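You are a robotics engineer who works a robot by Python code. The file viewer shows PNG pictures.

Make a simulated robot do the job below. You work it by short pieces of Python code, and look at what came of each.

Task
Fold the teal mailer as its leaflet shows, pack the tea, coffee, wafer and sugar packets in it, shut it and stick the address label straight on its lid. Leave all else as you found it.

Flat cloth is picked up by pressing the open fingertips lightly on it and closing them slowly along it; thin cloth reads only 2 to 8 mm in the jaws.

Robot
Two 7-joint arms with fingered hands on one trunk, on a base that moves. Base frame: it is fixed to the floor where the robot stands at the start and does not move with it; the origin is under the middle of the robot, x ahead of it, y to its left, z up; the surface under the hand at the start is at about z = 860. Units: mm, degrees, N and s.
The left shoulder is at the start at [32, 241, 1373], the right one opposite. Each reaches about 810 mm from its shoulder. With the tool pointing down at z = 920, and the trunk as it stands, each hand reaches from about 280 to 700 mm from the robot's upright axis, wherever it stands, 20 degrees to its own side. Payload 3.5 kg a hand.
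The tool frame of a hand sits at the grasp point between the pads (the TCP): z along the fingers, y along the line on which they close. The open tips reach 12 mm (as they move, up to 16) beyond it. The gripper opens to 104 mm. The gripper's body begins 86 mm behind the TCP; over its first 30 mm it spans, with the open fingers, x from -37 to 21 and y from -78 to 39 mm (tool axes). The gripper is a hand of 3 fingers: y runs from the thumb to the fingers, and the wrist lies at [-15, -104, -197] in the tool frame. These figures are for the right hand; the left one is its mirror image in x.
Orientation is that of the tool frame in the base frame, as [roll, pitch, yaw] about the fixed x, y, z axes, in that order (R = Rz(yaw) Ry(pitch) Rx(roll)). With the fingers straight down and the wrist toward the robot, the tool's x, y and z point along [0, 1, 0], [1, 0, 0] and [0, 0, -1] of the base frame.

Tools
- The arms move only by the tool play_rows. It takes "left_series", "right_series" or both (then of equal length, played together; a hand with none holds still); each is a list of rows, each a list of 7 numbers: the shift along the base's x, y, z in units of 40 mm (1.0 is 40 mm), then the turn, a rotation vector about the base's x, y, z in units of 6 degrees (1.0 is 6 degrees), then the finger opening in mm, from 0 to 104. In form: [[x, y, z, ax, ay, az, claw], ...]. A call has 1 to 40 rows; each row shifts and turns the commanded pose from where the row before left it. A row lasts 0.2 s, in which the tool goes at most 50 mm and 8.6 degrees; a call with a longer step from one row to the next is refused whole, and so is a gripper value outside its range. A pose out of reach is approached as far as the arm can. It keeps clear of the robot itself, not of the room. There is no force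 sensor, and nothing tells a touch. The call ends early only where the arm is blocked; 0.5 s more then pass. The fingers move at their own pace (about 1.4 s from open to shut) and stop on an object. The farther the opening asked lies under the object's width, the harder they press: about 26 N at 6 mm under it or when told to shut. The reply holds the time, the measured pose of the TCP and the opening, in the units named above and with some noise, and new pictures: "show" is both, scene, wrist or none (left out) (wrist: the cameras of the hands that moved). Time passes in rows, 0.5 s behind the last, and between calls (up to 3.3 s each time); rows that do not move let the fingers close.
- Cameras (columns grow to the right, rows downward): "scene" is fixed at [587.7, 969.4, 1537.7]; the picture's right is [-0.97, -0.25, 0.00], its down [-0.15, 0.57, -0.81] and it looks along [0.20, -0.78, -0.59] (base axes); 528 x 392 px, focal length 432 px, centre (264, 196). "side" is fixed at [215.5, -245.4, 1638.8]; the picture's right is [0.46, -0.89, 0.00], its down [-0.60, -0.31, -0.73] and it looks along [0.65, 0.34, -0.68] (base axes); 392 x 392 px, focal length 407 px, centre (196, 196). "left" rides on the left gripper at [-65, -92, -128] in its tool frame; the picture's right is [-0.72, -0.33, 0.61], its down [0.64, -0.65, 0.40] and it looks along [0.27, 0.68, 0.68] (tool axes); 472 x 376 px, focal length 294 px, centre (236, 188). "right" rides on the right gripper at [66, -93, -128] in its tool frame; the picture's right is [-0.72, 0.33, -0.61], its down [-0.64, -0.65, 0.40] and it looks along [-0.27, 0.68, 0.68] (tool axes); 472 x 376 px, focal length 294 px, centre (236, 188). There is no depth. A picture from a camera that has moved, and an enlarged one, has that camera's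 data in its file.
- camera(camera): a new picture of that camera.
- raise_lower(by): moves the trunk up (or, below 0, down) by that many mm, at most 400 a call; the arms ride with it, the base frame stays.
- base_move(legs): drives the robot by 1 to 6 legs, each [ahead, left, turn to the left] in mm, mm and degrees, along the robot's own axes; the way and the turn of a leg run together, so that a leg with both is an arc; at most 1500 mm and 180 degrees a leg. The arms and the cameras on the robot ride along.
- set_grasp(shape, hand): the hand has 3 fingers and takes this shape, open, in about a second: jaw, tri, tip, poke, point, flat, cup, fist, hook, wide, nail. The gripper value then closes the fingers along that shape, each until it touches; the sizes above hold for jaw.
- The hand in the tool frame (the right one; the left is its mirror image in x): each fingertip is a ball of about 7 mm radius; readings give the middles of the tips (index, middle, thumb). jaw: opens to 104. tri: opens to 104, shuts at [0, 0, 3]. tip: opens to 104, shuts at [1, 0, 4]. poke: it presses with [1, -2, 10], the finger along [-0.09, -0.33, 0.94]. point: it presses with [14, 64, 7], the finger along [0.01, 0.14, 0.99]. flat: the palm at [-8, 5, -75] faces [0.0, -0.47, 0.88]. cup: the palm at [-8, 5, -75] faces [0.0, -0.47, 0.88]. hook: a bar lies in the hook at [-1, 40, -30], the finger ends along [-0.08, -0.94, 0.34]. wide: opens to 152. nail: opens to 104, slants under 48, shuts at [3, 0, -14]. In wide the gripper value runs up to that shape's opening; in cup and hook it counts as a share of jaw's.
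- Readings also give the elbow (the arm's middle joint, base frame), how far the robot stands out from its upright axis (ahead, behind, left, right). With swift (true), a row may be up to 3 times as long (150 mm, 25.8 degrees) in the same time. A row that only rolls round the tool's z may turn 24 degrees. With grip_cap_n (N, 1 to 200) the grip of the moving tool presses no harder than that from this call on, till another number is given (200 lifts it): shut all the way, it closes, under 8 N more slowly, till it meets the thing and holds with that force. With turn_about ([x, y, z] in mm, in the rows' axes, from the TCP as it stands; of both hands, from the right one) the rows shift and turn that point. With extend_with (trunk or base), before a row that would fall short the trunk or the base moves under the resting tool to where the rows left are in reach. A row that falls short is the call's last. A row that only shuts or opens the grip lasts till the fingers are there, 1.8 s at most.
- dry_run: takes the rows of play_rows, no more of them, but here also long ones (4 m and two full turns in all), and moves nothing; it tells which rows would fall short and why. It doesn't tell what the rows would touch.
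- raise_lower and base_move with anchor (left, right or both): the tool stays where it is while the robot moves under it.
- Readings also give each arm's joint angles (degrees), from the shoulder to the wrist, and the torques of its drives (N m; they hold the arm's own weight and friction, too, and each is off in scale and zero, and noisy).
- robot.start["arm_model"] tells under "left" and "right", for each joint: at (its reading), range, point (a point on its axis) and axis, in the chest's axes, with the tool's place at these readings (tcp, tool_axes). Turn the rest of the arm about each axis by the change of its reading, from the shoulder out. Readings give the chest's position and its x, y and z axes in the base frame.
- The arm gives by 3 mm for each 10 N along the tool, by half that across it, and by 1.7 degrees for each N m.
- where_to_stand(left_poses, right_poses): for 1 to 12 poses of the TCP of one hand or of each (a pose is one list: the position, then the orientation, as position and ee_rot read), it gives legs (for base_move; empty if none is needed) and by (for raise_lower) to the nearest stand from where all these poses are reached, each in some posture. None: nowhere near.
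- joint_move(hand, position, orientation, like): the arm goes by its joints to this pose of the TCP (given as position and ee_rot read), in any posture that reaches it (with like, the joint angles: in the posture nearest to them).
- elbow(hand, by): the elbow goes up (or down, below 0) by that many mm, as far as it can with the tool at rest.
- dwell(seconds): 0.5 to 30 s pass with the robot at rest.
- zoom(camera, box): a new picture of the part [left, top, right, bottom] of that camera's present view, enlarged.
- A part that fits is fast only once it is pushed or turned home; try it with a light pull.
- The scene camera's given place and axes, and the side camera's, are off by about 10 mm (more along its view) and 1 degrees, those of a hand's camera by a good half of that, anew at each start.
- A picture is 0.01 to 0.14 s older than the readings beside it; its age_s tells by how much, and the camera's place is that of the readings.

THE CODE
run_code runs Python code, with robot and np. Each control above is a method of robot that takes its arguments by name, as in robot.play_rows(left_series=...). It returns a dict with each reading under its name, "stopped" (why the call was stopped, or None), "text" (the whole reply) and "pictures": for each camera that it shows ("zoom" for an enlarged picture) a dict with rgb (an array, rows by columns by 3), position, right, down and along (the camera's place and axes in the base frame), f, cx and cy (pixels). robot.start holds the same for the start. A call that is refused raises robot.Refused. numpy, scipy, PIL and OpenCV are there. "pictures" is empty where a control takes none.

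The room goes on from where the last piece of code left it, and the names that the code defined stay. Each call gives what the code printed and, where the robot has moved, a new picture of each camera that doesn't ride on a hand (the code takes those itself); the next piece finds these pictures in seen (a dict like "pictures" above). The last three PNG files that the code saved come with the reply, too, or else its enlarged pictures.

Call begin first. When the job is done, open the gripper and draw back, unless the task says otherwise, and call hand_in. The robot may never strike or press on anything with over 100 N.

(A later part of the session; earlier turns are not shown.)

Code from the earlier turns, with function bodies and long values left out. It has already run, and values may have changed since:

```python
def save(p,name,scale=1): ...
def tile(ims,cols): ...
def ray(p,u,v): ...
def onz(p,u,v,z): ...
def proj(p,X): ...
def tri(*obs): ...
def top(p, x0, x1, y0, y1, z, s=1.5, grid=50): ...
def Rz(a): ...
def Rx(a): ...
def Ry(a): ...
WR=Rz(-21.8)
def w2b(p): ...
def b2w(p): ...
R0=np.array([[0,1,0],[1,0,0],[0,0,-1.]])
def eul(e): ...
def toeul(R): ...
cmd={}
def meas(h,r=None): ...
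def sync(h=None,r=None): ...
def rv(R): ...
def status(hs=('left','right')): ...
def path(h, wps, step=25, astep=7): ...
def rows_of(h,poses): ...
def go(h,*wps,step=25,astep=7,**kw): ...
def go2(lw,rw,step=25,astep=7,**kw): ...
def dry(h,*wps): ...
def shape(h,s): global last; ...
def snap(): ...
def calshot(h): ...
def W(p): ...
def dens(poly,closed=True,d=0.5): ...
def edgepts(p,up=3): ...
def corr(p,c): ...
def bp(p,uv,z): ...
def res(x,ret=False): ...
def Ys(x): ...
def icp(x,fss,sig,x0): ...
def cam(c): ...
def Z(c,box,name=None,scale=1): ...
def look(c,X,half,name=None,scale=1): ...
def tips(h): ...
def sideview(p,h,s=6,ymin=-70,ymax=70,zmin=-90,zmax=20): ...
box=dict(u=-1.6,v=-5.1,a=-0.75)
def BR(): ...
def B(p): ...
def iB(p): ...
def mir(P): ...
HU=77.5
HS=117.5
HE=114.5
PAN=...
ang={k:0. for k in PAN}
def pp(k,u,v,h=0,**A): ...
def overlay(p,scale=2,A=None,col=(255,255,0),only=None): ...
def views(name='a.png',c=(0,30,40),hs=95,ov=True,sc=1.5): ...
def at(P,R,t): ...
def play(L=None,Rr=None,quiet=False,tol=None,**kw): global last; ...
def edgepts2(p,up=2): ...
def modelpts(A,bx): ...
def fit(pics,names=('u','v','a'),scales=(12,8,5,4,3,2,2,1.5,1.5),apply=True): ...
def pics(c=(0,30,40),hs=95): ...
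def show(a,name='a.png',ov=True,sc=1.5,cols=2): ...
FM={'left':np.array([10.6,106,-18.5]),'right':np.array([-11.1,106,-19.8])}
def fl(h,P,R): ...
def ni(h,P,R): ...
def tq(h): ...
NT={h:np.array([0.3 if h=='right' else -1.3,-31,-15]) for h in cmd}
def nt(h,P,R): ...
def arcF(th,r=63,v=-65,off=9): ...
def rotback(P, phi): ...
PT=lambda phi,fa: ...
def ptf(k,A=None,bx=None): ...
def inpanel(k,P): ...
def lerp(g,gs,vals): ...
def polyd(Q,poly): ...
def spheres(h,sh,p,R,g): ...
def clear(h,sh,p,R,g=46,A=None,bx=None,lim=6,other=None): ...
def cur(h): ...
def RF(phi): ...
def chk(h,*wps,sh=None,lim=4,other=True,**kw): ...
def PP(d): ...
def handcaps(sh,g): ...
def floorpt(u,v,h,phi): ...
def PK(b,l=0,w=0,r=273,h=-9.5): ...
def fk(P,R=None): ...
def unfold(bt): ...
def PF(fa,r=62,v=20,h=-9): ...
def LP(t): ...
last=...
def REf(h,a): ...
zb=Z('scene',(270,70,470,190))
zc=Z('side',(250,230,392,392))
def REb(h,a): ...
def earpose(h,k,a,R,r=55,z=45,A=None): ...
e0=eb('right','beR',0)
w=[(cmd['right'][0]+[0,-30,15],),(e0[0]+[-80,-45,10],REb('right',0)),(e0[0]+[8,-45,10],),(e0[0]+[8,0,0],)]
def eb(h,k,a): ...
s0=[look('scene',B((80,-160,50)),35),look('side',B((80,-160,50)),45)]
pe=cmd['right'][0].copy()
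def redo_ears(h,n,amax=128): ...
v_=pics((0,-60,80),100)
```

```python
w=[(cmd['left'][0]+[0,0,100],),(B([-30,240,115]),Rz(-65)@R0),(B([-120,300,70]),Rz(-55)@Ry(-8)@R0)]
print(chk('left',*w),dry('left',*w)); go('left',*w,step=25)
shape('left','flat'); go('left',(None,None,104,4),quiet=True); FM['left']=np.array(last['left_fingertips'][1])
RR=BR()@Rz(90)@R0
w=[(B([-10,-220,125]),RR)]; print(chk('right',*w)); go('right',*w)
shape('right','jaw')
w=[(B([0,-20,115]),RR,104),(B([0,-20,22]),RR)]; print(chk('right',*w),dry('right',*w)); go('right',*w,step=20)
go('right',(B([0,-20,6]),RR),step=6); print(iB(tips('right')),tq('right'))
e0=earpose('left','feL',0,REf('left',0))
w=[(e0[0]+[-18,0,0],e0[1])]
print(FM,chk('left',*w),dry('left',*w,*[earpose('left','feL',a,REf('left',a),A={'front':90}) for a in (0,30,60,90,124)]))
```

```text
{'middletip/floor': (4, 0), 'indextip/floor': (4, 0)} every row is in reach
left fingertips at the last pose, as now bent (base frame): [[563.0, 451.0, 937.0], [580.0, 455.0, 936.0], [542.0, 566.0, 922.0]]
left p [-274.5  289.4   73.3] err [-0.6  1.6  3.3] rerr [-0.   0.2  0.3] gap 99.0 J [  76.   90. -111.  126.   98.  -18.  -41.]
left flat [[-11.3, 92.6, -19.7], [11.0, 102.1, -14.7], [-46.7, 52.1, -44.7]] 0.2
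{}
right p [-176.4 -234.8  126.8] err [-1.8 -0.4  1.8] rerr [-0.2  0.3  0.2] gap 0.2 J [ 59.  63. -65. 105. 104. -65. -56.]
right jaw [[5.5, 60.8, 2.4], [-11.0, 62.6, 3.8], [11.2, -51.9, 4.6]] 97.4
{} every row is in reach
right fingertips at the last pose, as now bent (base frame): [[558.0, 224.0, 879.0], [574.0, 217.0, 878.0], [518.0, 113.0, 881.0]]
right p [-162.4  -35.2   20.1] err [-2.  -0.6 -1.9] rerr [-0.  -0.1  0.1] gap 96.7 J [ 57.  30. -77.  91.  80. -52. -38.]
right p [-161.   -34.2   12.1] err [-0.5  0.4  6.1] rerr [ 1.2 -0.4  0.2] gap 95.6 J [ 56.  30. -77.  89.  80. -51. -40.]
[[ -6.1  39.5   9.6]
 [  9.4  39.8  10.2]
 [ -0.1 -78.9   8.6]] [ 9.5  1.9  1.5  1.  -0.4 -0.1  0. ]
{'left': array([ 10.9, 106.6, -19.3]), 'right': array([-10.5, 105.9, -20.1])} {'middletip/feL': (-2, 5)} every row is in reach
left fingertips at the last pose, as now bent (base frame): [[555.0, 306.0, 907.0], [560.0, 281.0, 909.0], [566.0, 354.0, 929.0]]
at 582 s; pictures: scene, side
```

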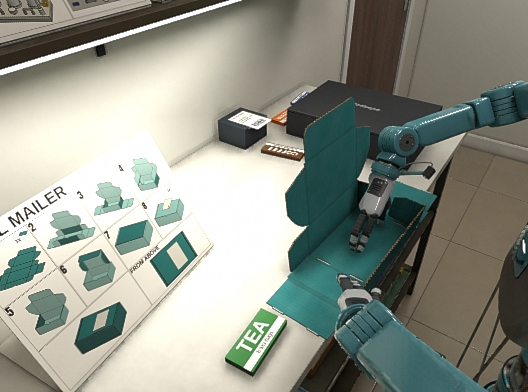

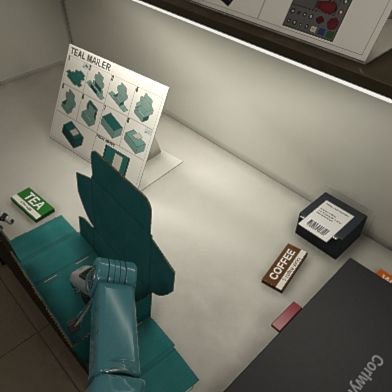

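```python
w=[(e0[0]+[-18,20,60],e0[1]),(e0[0]+[-18,0,0],)]
print(chk('left',*w),dry('left',*w))
go('left',*w,step=15)
go('left',*[earpose('left','feL',a,REf('left',a),A={'front':min(91,84+a/3)}) for a in list(np.arange(-3,120,7))+[123]],step=10)
robot.dwell(seconds=1)
Rc=cmd['left'][1]
go('left',*[earpose('left','feL',a,Rc) for a in (113,105,95,85,75,65)],step=10)
ang['feL']=85
v_=pics((0,60,70),90); fit(v_,('u','v','a','feL','front'),scales=(8,5,4,3,2,2,1.5)); show(v_)
e0=eb('left','beL',0)
w=[(cmd['left'][0]+[0,30,15],),(e0[0]+[-80,45,10],REb('left',0)),(e0[0]+[8,45,10],),(e0[0]+[8,0,0],)]
print(chk('left',*w,lim=8),dry('left',*w,*[eb('left','beL',a) for a in (0,30,60,90,120)]))
```

```text
{} every row is in reach
left fingertips at the last pose, as now bent (base frame): [[491.0, 394.0, 906.0], [515.0, 386.0, 908.0], [454.0, 426.0, 928.0]]
left p [-333.1  235.9   14.5] err [-1.2 -0.2  3.2] rerr [-0.1  0.2  0.2] gap 0.2 J [  58.   83. -111.  130.   15.  -10.   33.]
left p [-150.9  175.5   12.2] err [-2.4  0.8  0.5] rerr [ 0.1 -0.2  0.4] gap 0.2 J [  85.   31. -125.   65.  -25.   60.   63.]
left p [-158.3  229.9   20.4] err [-0.2  1.2  2.9] rerr [ 0.1 -0.3  0.4] gap 0.2 J [  86.   38. -126.   66.  -26.   64.   60.]
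fit {'u': -159.2, 'v': -13.6, 'a': -1.8, 'feL': 88.5, 'front': 83.6} [(364, 1153), (512, 934), (316, 498), (257, 453)]
{'middletip/beL': (7, 11), 'indextip/beL': (8, 17), 'index/beL': (7, 18)} every row is in reach
left fingertips at the last pose, as now bent (base frame): [[596.0, 281.0, 904.0], [614.0, 265.0, 900.0], [575.0, 320.0, 935.0]]
at 601 s; pictures: scene, side, a.png
```

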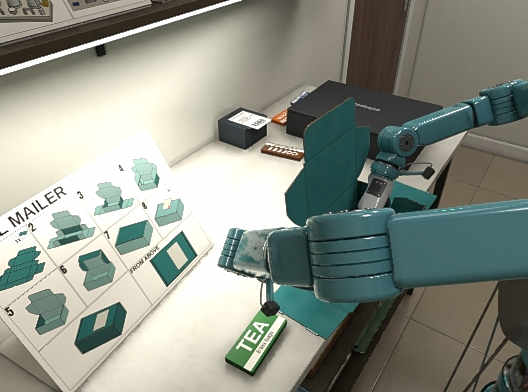

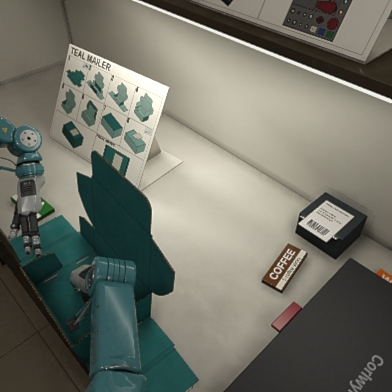

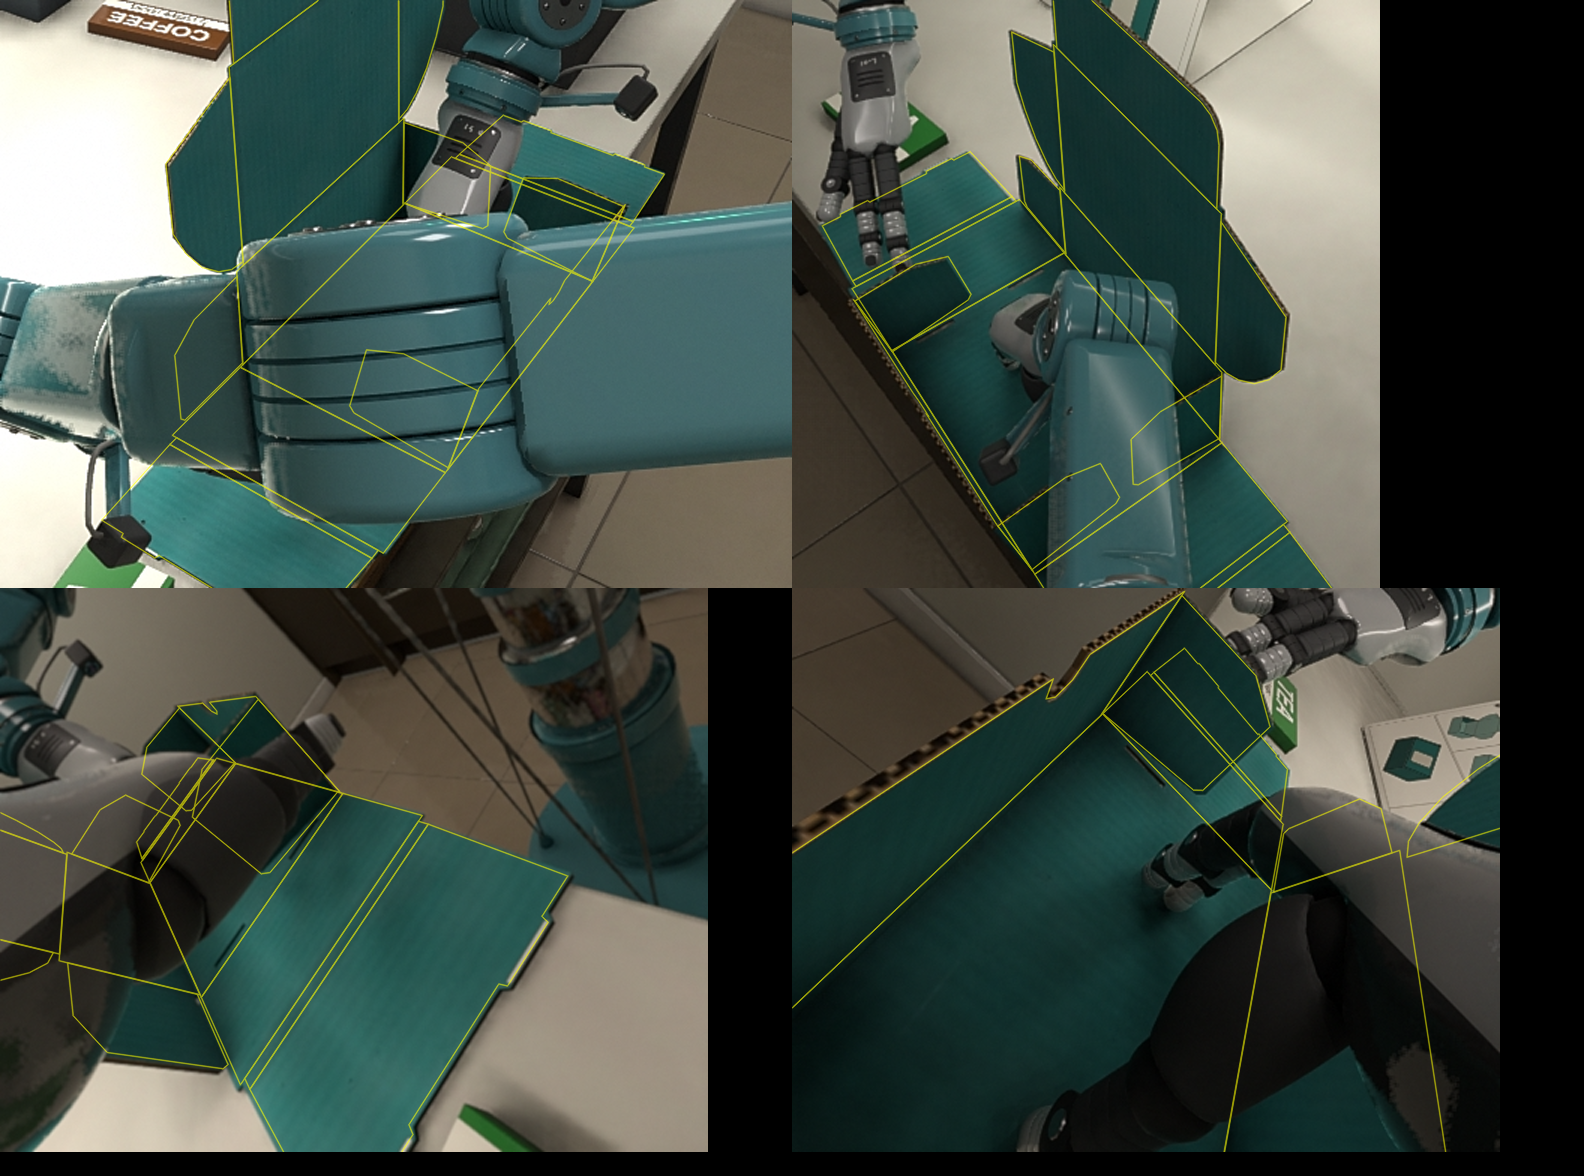

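```python
go('left',*w,step=15)
go('left',*[eb('left','beL',a) for a in list(np.arange(0,120,7))+[122]],step=10)
robot.dwell(seconds=1)
pe=cmd['left'][0].copy()
go('left',(pe+[8,25,0],),(pe+[16,55,0],),(pe+[16,75,10],),(pe+[-20,95,50],),step=10)
ang.update(beL=85)
v_=pics((0,60,80),100); fit(v_,('u','v','a','beL','back','feL','front'),scales=(10,8,5,4,3,2,2,1.5)); show(v_); print(ang)
```

```text
left p [-35.7 247.2  31.9] err [-2.2 -0.7  1. ] rerr [ 0.1 -0.2  0. ] gap 0.2 J [  84.   24. -118.   38.  -37.   64.   81.]
left p [-155.9  186.    36. ] err [-1.9  0.8  1.6] rerr [ 0.3 -0.2  0.3] gap 95.8 J [  95.   42. -127.   95.  -67.   30.  132.]
left p [-175.   281.3   87.5] err [-0.9  1.2  3.1] rerr [ 0.2 -0.2  0.1] gap 95.8 J [ 101.   60. -124.  101.  -64.   43.  120.]
fit {'u': -159.7, 'v': -14.0, 'a': -1.8, 'beL': 92.0, 'back': 86.0, 'feL': 89.0, 'front': 83.9} [(320, 1495), (500, 888), (313, 626), (273, 434)]
{'floor': 0.0, 'front': 83.90536557694854, 'back': 86.0055721383934, 'lid': -0.5553216894889728, 'tuck': 0.03427065953789751, 'feL': 88.99575508657428, 'beL': 92.00286047906044, 'sideL': 0.0, 'spineL': 0.0, 'inL': 0.0, 'wingL': 0.0, 'feR': 90.51657418283563, 'beR': 91.89617689108786, 'sideR': 0.0, 'spineR': 0.0, 'inR': 0.0, 'wingR': 0}
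at 621 s; pictures: scene, side, a.png
```

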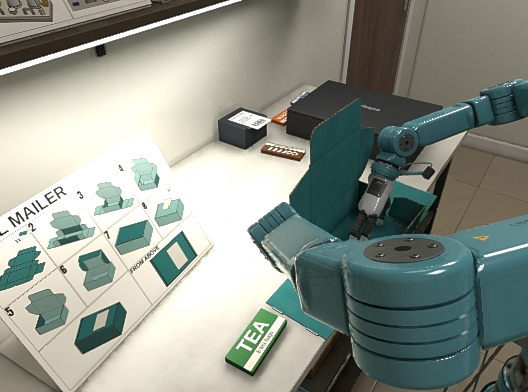

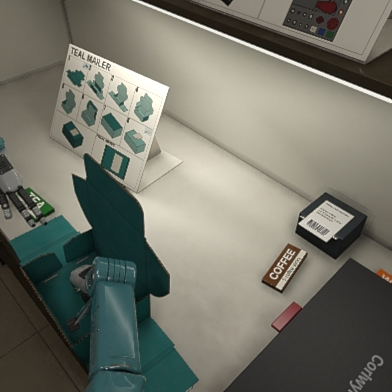

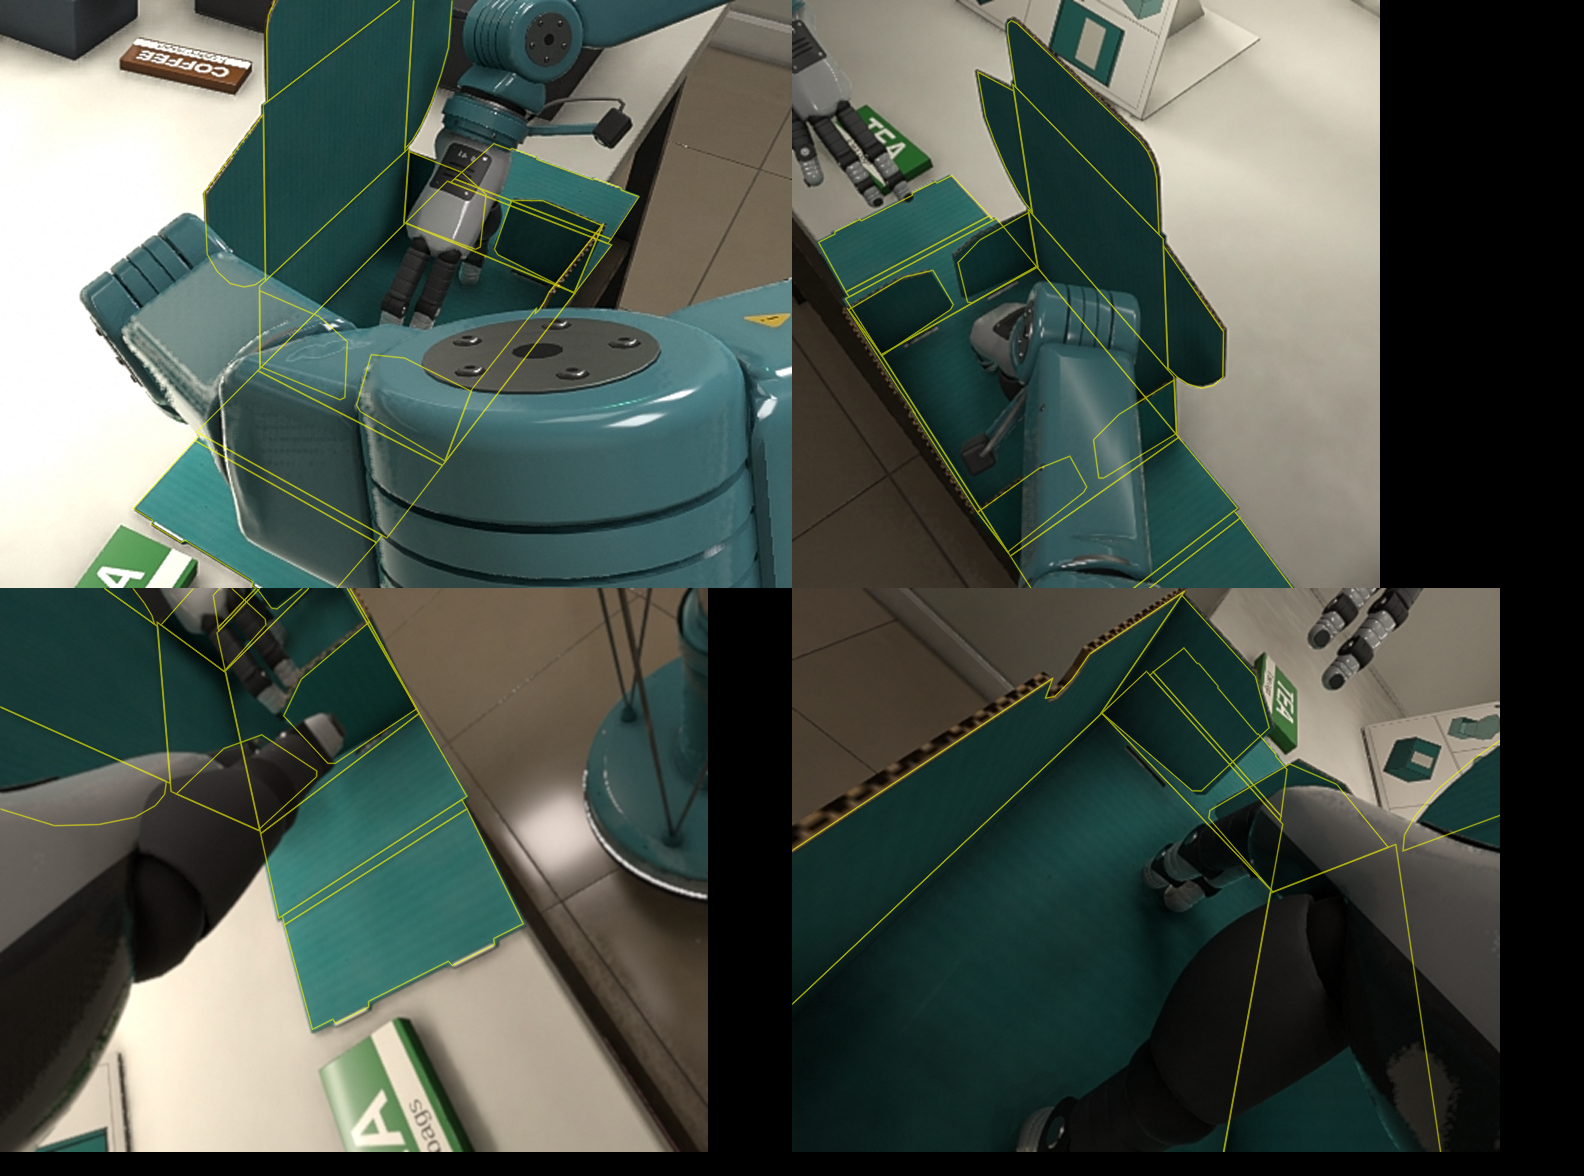

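```python
go('right',(cmd['right'][0]+[0,0,15],),(B([-52,-10,21]),RR),step=10,quiet=True)
go('right',(np.array([-159.7-62,-24,21]),Rz(88.5)@R0),(np.array([-168-63.5,-24,21]),Rz(89)@R0),step=4)
go('right',(np.array([-168.,-24,21]),Rz(91)@R0),step=12)
box.update(u=-168,a=1)
w=[([-300,250,90],Rz(-30)@Ry(-10)@R0)]; print(chk('left',*w),dry('left',*w)); go('left',*w)
shape('left','nail'); go('left',(None,None,46,1),(None,None,46,3),quiet=True); NT['left']=np.array(last['left_fingertips'][2]); print(NT)
v_=pics((0,60,80),100); fit(v_,('u','v','a','back','front'),scales=(10,8,5,4,3,2,2,1.5)); show(v_)
```

```text
right p [-233.   -25.4   20.6] err [-1.5 -1.4 -0.4] rerr [ 0.   0.1 -0.2] gap 96.8 J [ 54.  34. -81. 106.  67. -50. -22.]
right p [-168.9  -24.5   21.1] err [-0.9 -0.5  0.1] rerr [ 0.1  0.2 -0.2] gap 96.8 J [ 58.  28. -78.  90.  80. -53. -38.]
{} left hand would fall short: row 3 (row 3: joint 4 at its end (1 is at the shoulder); short by 8.0 mm and 3.0 degrees; the last pose is in reach with the trunk moved by 50.0 mm; with extend_with the robot looks for a place from which the rows are in reach)
left fingertips at the last pose, as now bent (base frame): [[564.0, 406.0, 993.0], [589.0, 412.0, 990.0], [516.0, 422.0, 1008.0]]
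NOTE ['left hand out of reach, approached as far as the arm can: row 8 (row 8: joint 4 at its end (1 is at the shoulder); short by 8.0 mm and 3.0 degrees)']
left p [-293.7  252.9   91. ] err [6.3 2.9 1. ] rerr [ 0.9  0.7 -2.3] gap 95.8 J [ -22.   13.   21.  144. -132.   81.  150.]
Traceback (most recent call last):
  File "code77", line 6, in <module>
    w=[([-300,250,90],Rz(-30)@Ry(-10)@R0)]; print(chk('left',*w),dry('left',*w)); go('left',*w)
                                                                                  ~~^^^^^^^^^^^
  File "code7", line 62, in go
    return play(L=ps,**kw) if h=='left' else play(Rr=ps,**kw)
           ~~~~^^^^^^^^^^^
  File "code17", line 18, in play
    raise RuntimeError('stopped: '+str(last['stopped']))
RuntimeError: stopped: None
at 635 s; pictures: scene, side
```

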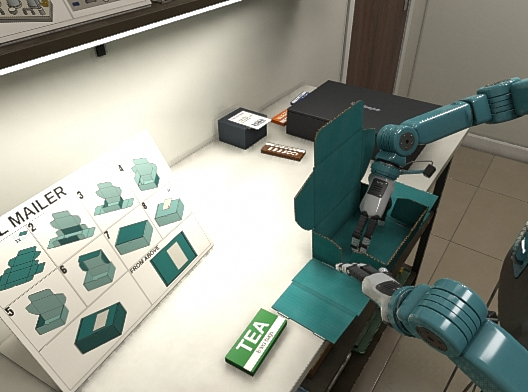

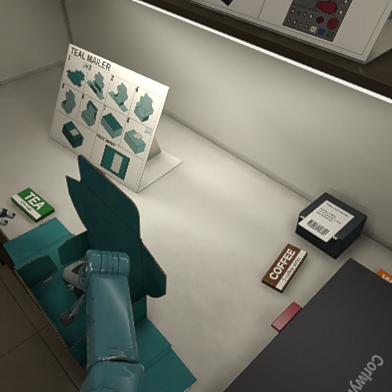

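```python
last=robot.base_move(legs=[[-70,0,0]],anchor='right'); status(); sync(); print(b2w([*last['robot x, y, heading'][:2],860]),last['robot x, y, heading'])
def jm(h,p,R,like):
    global last
    last=robot.joint_move(hand=h,position=[float(x) for x in w2b(p)],orientation=[float(x) for x in toeul(WR@R)],like=list(like))
    cmd[h][0]=np.array(p,float); cmd[h][1]=R; status([h]); sync(h)
shape('left','nail'); go('left',(None,None,46,1),(None,None,46,3),quiet=True); NT['left']=np.array(last['left_fingertips'][2]); print(NT)
go('left',([-370,380,110],Rz(-20)@Ry(-25)@R0))
try: jm('left',[-350,380,130],Rz(-20)@Ry(-20)@R0,[5,40,-10,125,20,-55,15])
except Exception as e: print(e)
v_=pics((0,60,80),100); fit(v_[:2]+v_[3:],('u','v','a','back','front'),scales=(10,8,5,4,3,2,2,1.5)); show(v_)
```

```text
left p [-362.6  251.4   89.8] err [-68.9  -1.5  -1.2] rerr [-0.1  0.2 -0.2] gap 95.8 J [ -22.   13.   21.  144. -132.   81.  150.]
right p [-168.4  -24.1   20.9] err [-0.4 -0.1 -0.1] rerr [ 0.1  0.3 -0.2] gap 96.8 J [ 62.  20. -75.  69.  90. -56. -53.]
[-655.5   -5.6    0. ] [92.8, 378.2, -20.6]
left nail [[-0.3, 60.2, 2.1], [9.3, -4.1, -42.1], [-11.4, -51.7, 3.8]] 100.0
{'left': array([ -1.7, -30.9, -13.9]), 'right': array([  0.3, -31. , -15. ])}
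left p [-370.3  378.6  110.7] err [-0.3 -1.4  0.7] rerr [-0.  -0.  -0.1] gap 47.4 J [-32.  13.  47. 131. -99.  64. 131.]
left p [-349.7  380.1  128.9] err [ 0.3  0.1 -1.1] rerr [0.2 0.  0. ] gap 47.4 J [-25.  19.  46. 133.  72. -71. -36.]
fit {'u': -169.7, 'v': -13.1, 'a': -0.4, 'back': 85.8, 'front': 84.5} [(523, 1120), (525, 946), (264, 419)]
at 653 s; pictures: scene, side, a.png
```

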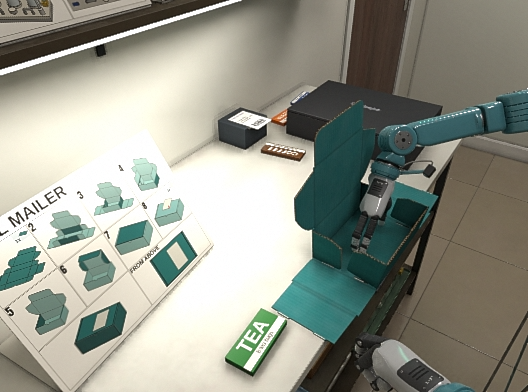

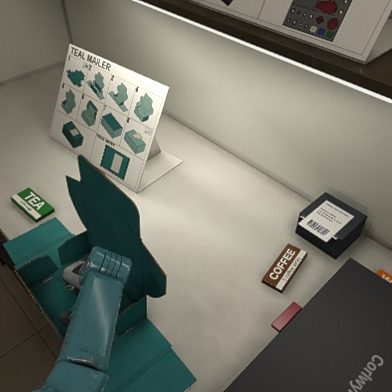

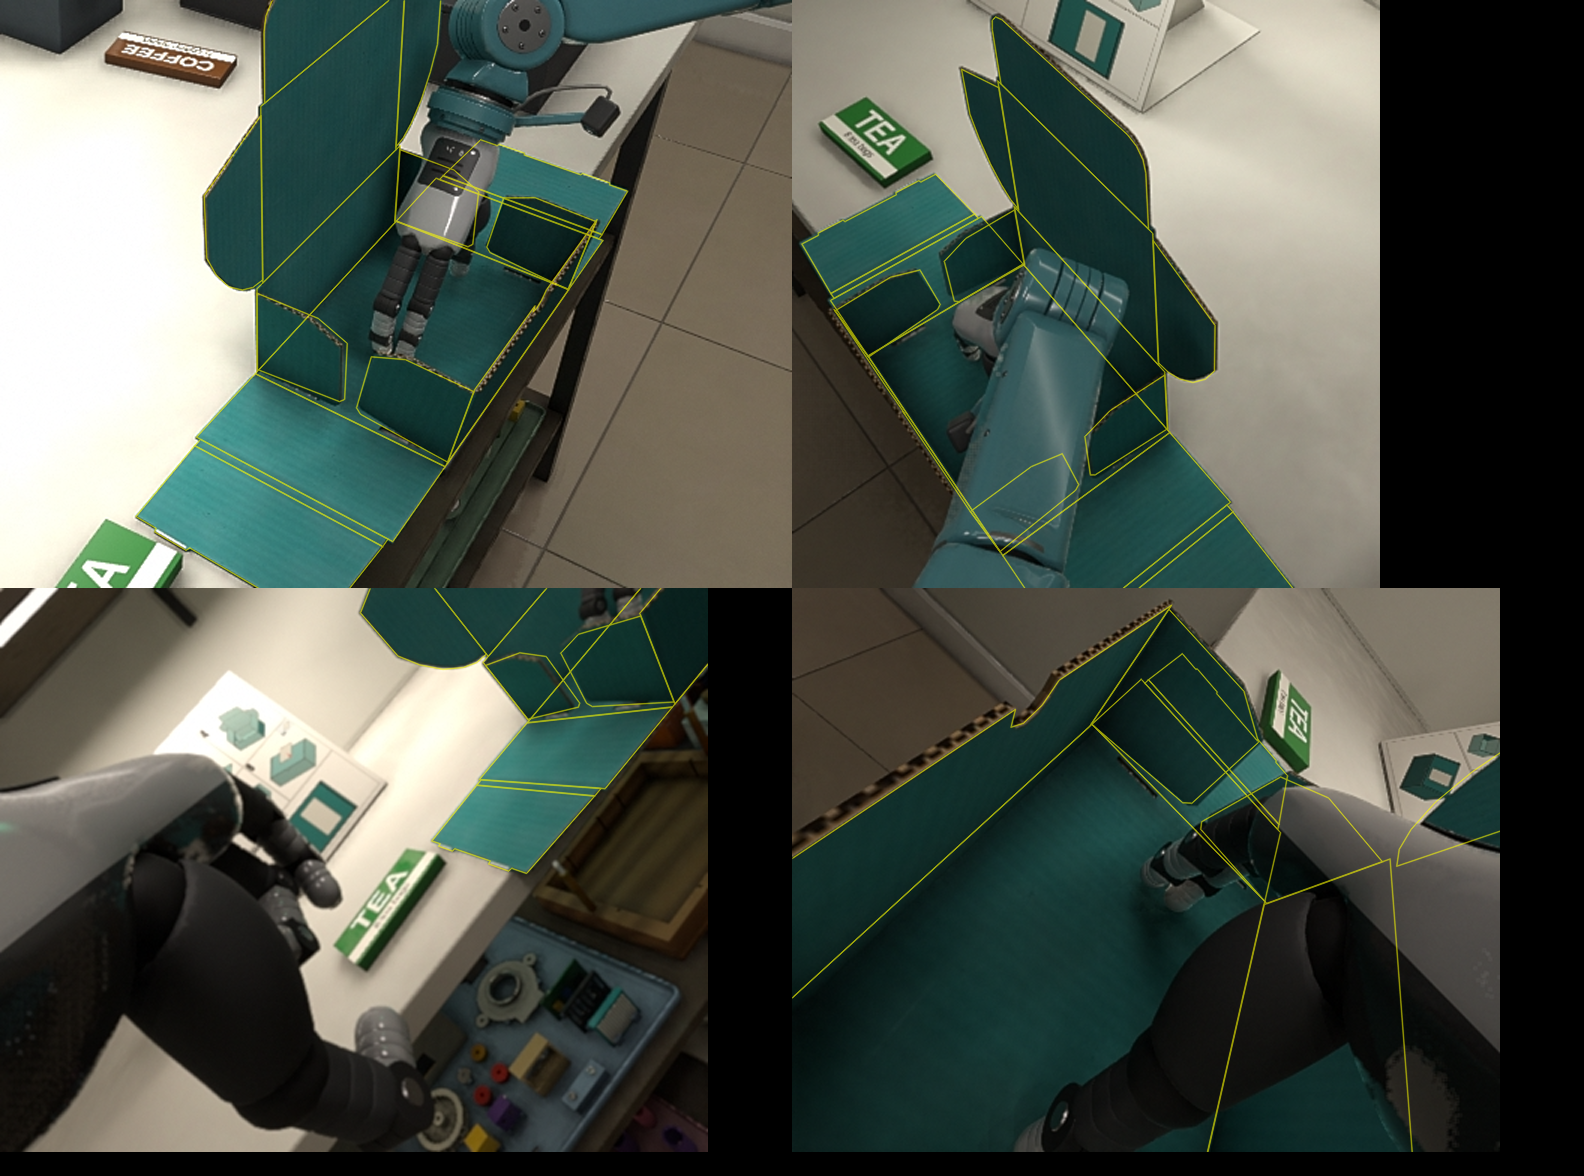

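```python
print(b2w(last['left_elbow']))
RR=BR()@Rz(90)@R0
go('right',(B([8,0,21]),RR),(B([8,0,6]),RR),step=6)
def RTs(h): return BR()@Rz(-22 if h=='left' else 22)@Ry(-22)@R0
def arcS(n,th,r=66,u=-65,off=9): 
    s=1 if n=='L' else -1; return pp('side'+n,u,s*(HS+r),-off,**{'side'+n:th})
R=RTs('left')
for th in (0,20,40,55,62): print(th,iB(arcS('L',th)),clear('left','nail',*nt('left',arcS('L',th),R),A={'sideL':th,'spineL':0},other=cur('right'),lim=10))
Pp=arcS('L',0,off=12)
w=[nt('left',Pp+[-32,12,50],R),nt('left',Pp+[-32,12,0],R),nt('left',Pp,R)]
print(chk('left',*w),dry('left',*w,nt('left',arcS('L',30),R),nt('left',arcS('L',60),R)))
```

```text
[-736.6  346.8  170.6]
right p [-161.2  -13.5   14.3] err [ 0.5 -0.4  8.3] rerr [ 1.1 -0.6  0.3] gap 95.6 J [ 61.  17. -74.  64.  90. -55. -56.]
0 [-65.  183.5  -7.5] {'middletip/sideL': 8, 'thumbtip/sideL': -1, 'indextip/sideL': 6, 'middle/sideL': 7, 'thumb/sideL': -1, 'thumb/spineL': 4, 'thumbtip/spineL': 6, 'thumb/inL': 7, 'indextip/table': 9}
20 [-65.  182.6  15.6] {'thumb/sideL': 1, 'middletip/sideL': 6, 'thumbtip/sideL': -1, 'middle/sideL': 6, 'thumb/spineL': 4, 'middletip/spineL': 7, 'thumbtip/spineL': 7, 'middle/spineL': 6, 'thumb/inL': 6, 'middle/inL': 10}
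40 [-65.  173.8  37. ] {'thumb/sideL': 2, 'middletip/sideL': 2, 'thumbtip/sideL': 0, 'middle/sideL': 1, 'thumb/spineL': 5, 'middletip/spineL': 2, 'thumbtip/spineL': 7, 'middle/spineL': 1, 'thumb/inL': 6, 'middletip/inL': 3, 'middle/inL': 2}
55 [-65.  162.7  50.4] {'thumb/sideL': 4, 'middletip/sideL': 0, 'thumbtip/sideL': 0, 'middle/sideL': 0, 'thumb/spineL': 7, 'middletip/spineL': -3, 'thumbtip/spineL': 7, 'middle/spineL': -4, 'thumb/inL': 7, 'middletip/inL': -3, 'body/inL': 8, 'middle/inL': -4}
62 [-65.  156.4  55.5] {'thumb/sideL': 6, 'middletip/sideL': 1, 'thumbtip/sideL': 0, 'middle/sideL': 0, 'thumb/spineL': 8, 'middletip/spineL': -6, 'thumbtip/spineL': 7, 'middle/spineL': -6, 'thumb/inL': 6, 'middletip/inL': -6, 'body/inL': -2, 'middle/inL': -7}
{'indextip/sideL': (3, 26), 'thumbtip/sideL': (2, 28), 'thumb/sideL': (0, 29)} every row is in reach
left fingertips at the last pose, as now bent (base frame): [[581.0, 323.0, 938.0], [557.0, 361.0, 956.0], [541.0, 363.0, 915.0]]
at 657 s; pictures: scene, side
```

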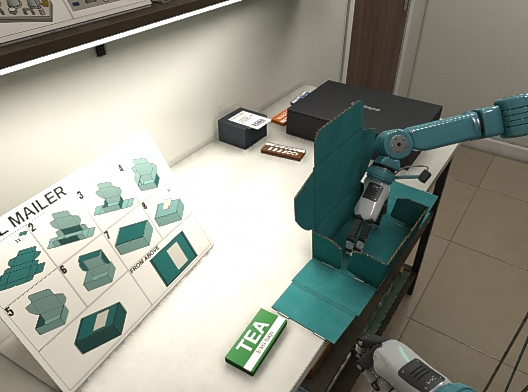

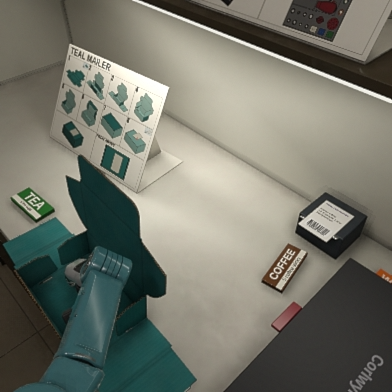

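```python
def RTs(h,th): 
    s=1 if h=='left' else -1
    return BR()@Rx(s*0.5*th)@Rz(-s*16)@Ry(-25)@R0
for th in (0,20,40,55,64): print(th,clear('left','nail',*nt('left',arcS('L',th,u=-67),RTs('left',th)),A={'sideL':th,'spineL':0},other=cur('right'),lim=7))
R=RTs('left',0); Pp=arcS('L',0,u=-67,off=11)
w=[nt('left',Pp+[-32,12,50],R),nt('left',Pp+[-30,10,0],R),nt('left',Pp,R)]
print(chk('left',*w),dry('left',*w,*[nt('left',arcS('L',t,u=-67),RTs('left',t)) for t in (20,40,64)]))
```

```text
0 {'thumb/sideL': 3, 'thumbtip/sideL': -1, 'thumbtip/spineL': 7}
20 {'thumb/sideL': 3, 'thumbtip/sideL': -1}
40 {'thumb/sideL': 4, 'middletip/sideL': 6, 'thumbtip/sideL': -1, 'middle/sideL': 6, 'middletip/spineL': 6, 'middle/spineL': 6}
55 {'indextip/feL': 7, 'index/feL': 6, 'thumb/sideL': 4, 'middletip/sideL': 5, 'thumbtip/sideL': 0, 'middle/sideL': 4, 'middletip/spineL': 4, 'middle/spineL': 4, 'middletip/inL': 6, 'middle/inL': 5}
64 {'indextip/feL': 1, 'index/feL': 2, 'thumb/sideL': 4, 'middletip/sideL': 4, 'thumbtip/sideL': 0, 'middle/sideL': 3, 'middletip/spineL': 3, 'thumbtip/spineL': 7, 'middle/spineL': 2, 'middletip/inL': 4, 'middle/inL': 3}
{'thumbtip/sideL': (1, 27), 'thumb/sideL': (3, 28)} every row is in reach
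left fingertips at the last pose, as now bent (base frame): [[576.0, 315.0, 932.0], [543.0, 340.0, 957.0], [537.0, 360.0, 918.0]]
at 657 s; pictures: scene, side
```

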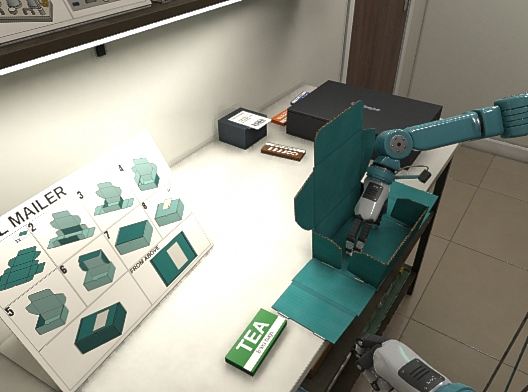

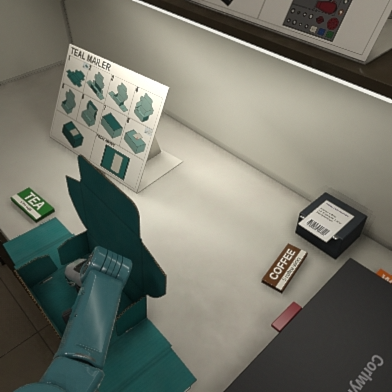

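```python
go('left',*w[:2],step=20); go('left',w[2],step=6)
s0=look('left',tips('left')[2],90)
go('left',*[nt('left',arcS('L',t,u=-67),RTs('left',t)) for t in np.arange(0,63,4)],step=8)
ang['sideL']=58
v_=pics((0,90,70),90); fit(v_,('u','v','a','sideL'),scales=(10,8,5,4,3,2,2,1.5)); show(v_[:3]+[s0]); print(inpanel('sideL',tips('left')))
```

```text
left p [-232.8  174.    -6.2] err [-0.2  1.1  2.8] rerr [-0.1  0.  -0. ] gap 47.4 J [-12.  12. -10. 113.  16. -33.  -7.]
left p [-204.6  164.1   -8.6] err [-2.   1.1  0.4] rerr [-0.1  0.1 -0. ] gap 47.4 J [ -6.  13. -13. 108.  13. -34.  -3.]
left p [-202.3  140.3   51.7] err [0.4 1.8 1. ] rerr [-0.3 -0.3 -0. ] gap 45.7 J [  4.  12. -33. 118. -24. -63.   5.]
fit {'u': -169.2, 'v': -12.4, 'a': -0.4, 'sideL': 57.7} [(445, 1311), (503, 908), (294, 676), (231, 426)]
[[-13.7 184.3  22.8]
 [-55.  210.7  26. ]
 [-67.2 186.2  -6.2]]
at 671 s; pictures: scene, side, a.png
```

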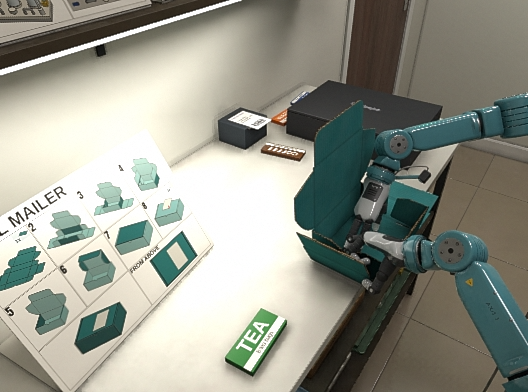

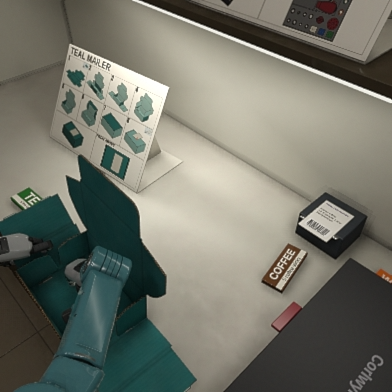

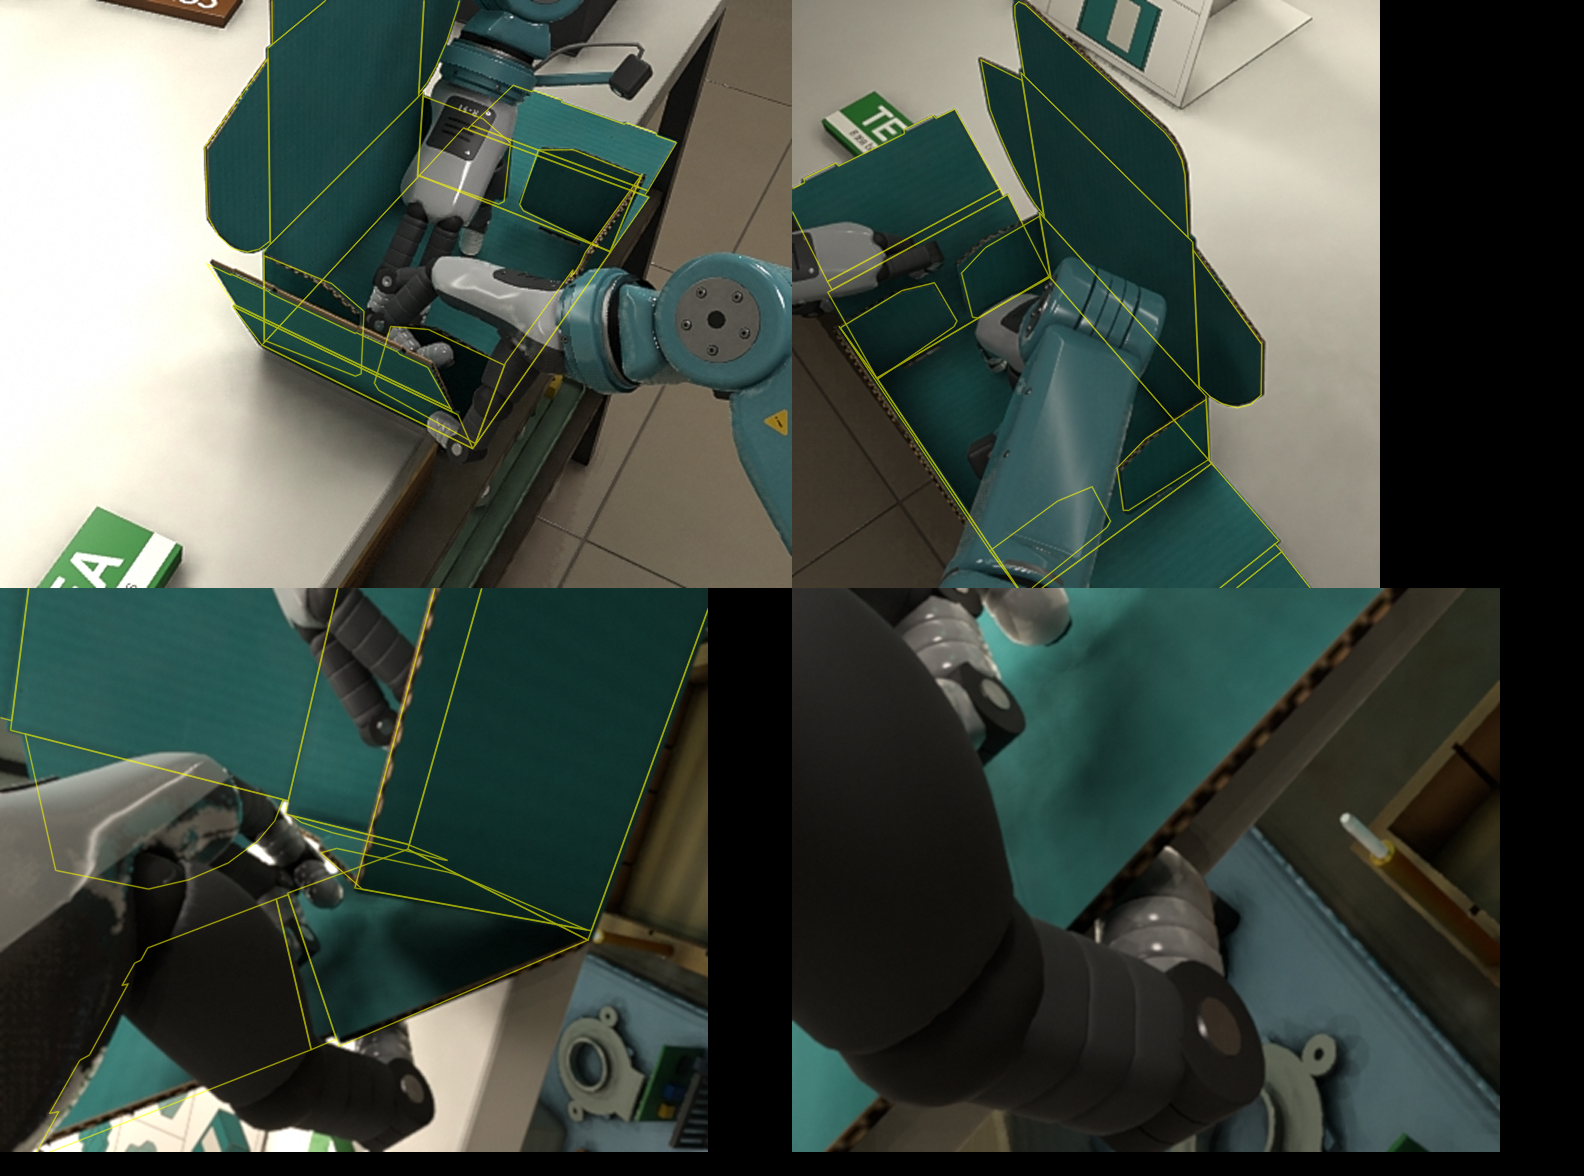

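```python
go('left',*[nt('left',arcS('L',t,u=-67),RTs('left',t)) for t in np.arange(56,27,-4)],step=8,quiet=True)
ang['sideL']=31
v_=pics((0,90,70),90); fit(v_,('sideL',),scales=(10,8,5,4,3,2,2,1.5))
p=cmd['left'][0]; w=[(p+[-22,0,0],),(p+[-60,-4,8],),(p+[-105,0,20],),([-330,330,60],Rz(-50)@Ry(-20)@R0)]
print(chk('left',*w),dry('left',*w)); go('left',*w,step=15)
shape('left','flat'); go('left',(None,None,104,4),quiet=True); FM['left']=np.array(last['left_fingertips'][1])
v_=pics((0,90,70),90); fit(v_,('u','v','a','sideL'),scales=(10,8,5,4,3,2,2,1.5)); show(v_)
```

```text
fit {'sideL': 35.7} [(534, 1466), (531, 925), (246, 541), (288, 495)]
{'middletip/sideL': (-3, 0), 'middle/sideL': (-3, 0), 'middletip/spineL': (-2, 0), 'middle/spineL': (-3, 0), 'middletip/inL': (3, 0), 'middle/inL': (2, 0)} every row is in reach
left fingertips at the last pose, as now bent (base frame): [[526.0, 547.0, 944.0], [522.0, 591.0, 963.0], [508.0, 602.0, 924.0]]
left p [-329.   332.    63.2] err [1.  2.  3.2] rerr [-0.3  0.   0.3] gap 45.8 J [-68.  85.  28. 113. -11.  20.  65.]
left flat [[-10.5, 92.5, -20.9], [10.6, 102.6, -17.8], [-48.5, 51.8, -45.6]] 95.9
fit {'u': -169.4, 'v': -12.2, 'a': -0.4, 'sideL': 35.4} [(588, 1088), (536, 898), (51, 302), (315, 540)]
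at 686 s; pictures: scene, side, a.png
```

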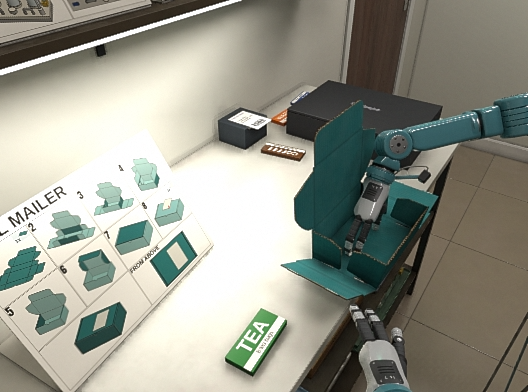

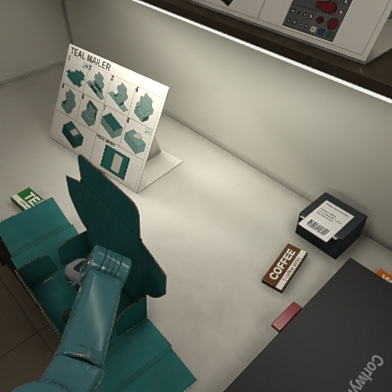

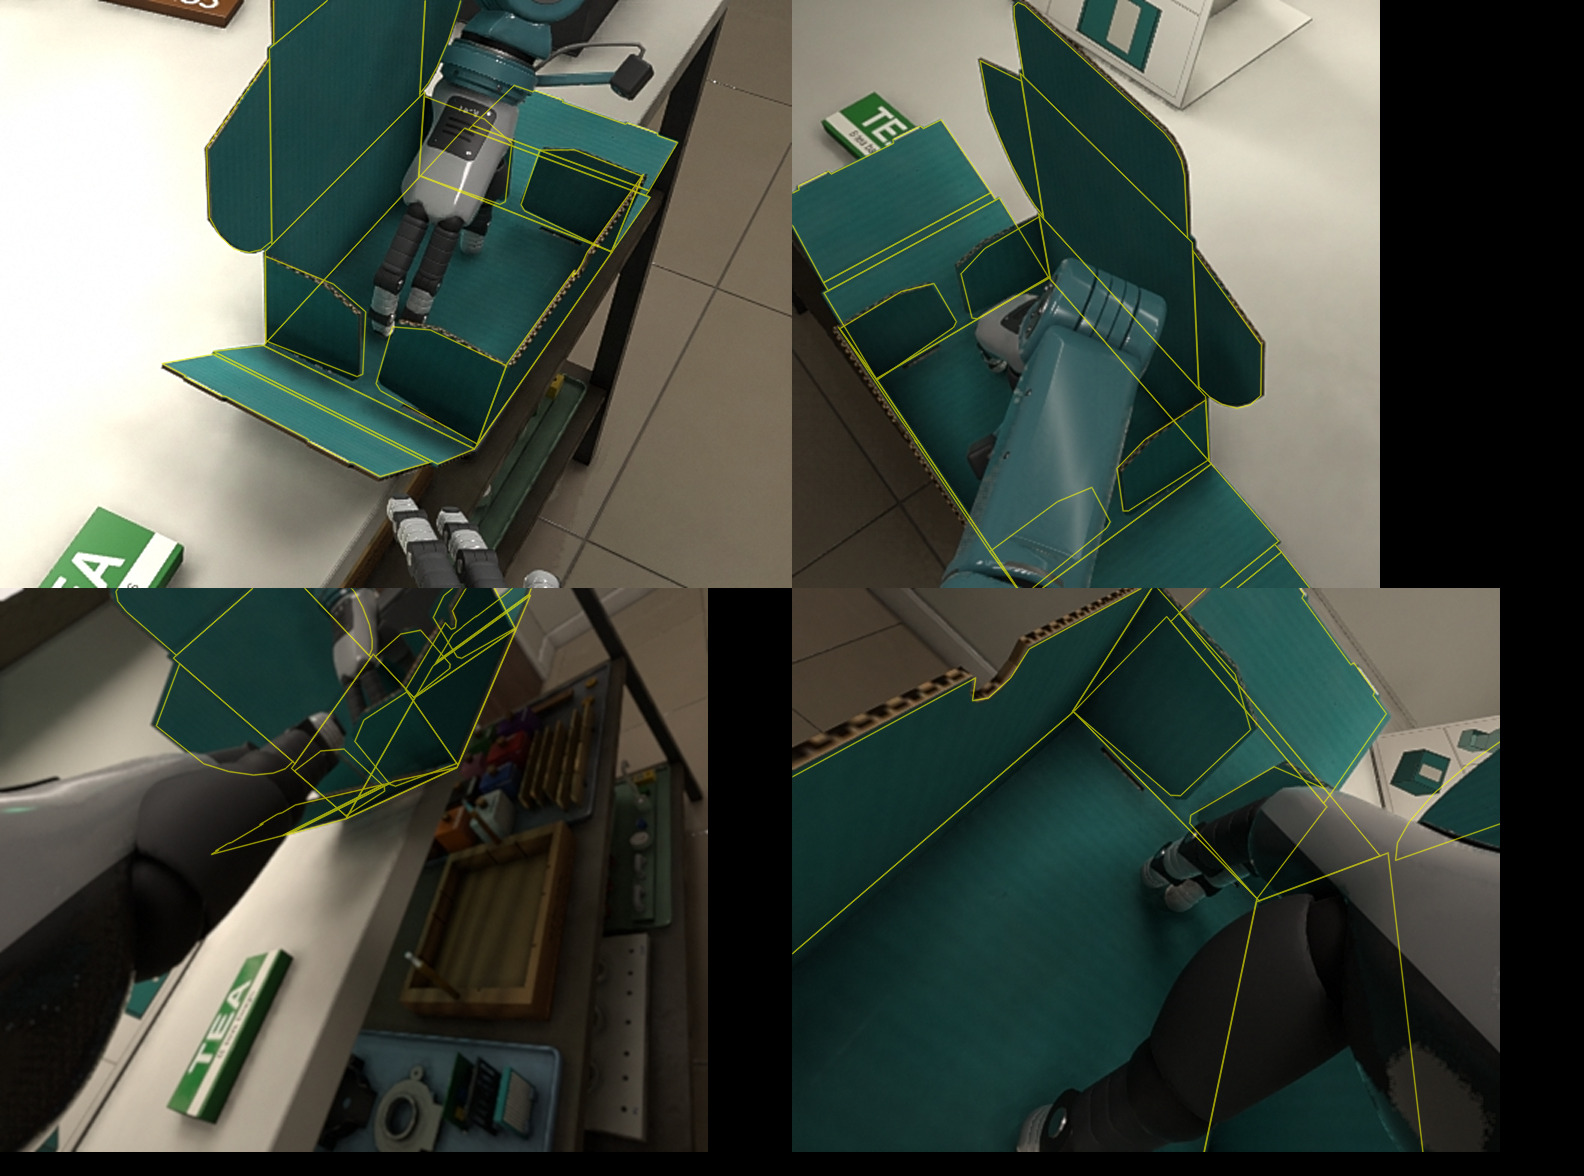

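```python
def RS(h,pitch=-15,yaw=82): return BR()@Rz(-yaw if h=='left' else yaw)@Ry(pitch)@R0
def PI(n,th,sp=0,inn=0,r=262,u=0,h=-9):
    s=1 if n=='L' else -1; return pp('in'+n,u,s*r,h,**{'side'+n:th,'spine'+n:sp,'in'+n:inn})
R=RS('left')
for th in (35,50,70,91): print(th,PI('L',th,5,5),clear('left','flat',*fl('left',PI('L',th,5,5),R),A={'sideL':th,'spineL':5,'inL':5},other=cur('right'),lim=10))
Pp=PI('L',35,h=-14)
w=[fl('left',Pp+[-60,70,5],R),fl('left',Pp+[0,45,10],R),fl('left',Pp,R)]
print(chk('left',*w),dry('left',*w,*[fl('left',PI('L',t,5,5),R) for t in (50,70,91)]))
print(b2w(last['left_elbow']))
```

```text
35 [-167.9  223.2   86.1] {'middletip/inL': 1, 'index/inL': 6, 'indextip/inL': 4, 'middle/inL': 4}
50 [-168.1  197.3  113.8] {'middletip/inL': 1, 'indextip/inL': 6, 'middle/inL': 7}
70 [-168.4  153.3  138.5] {'middletip/inL': 1, 'indextip/inL': 8}
91 [-168.7  101.1  146.6] {'middletip/inL': 1, 'indextip/inL': 9}
{} every row is in reach
left fingertips at the last pose, as now bent (base frame): [[566.0, 314.0, 1010.0], [585.0, 298.0, 1007.0], [548.0, 365.0, 1021.0]]
[-622.8  537.3  398.6]
at 689 s; pictures: scene, side
```

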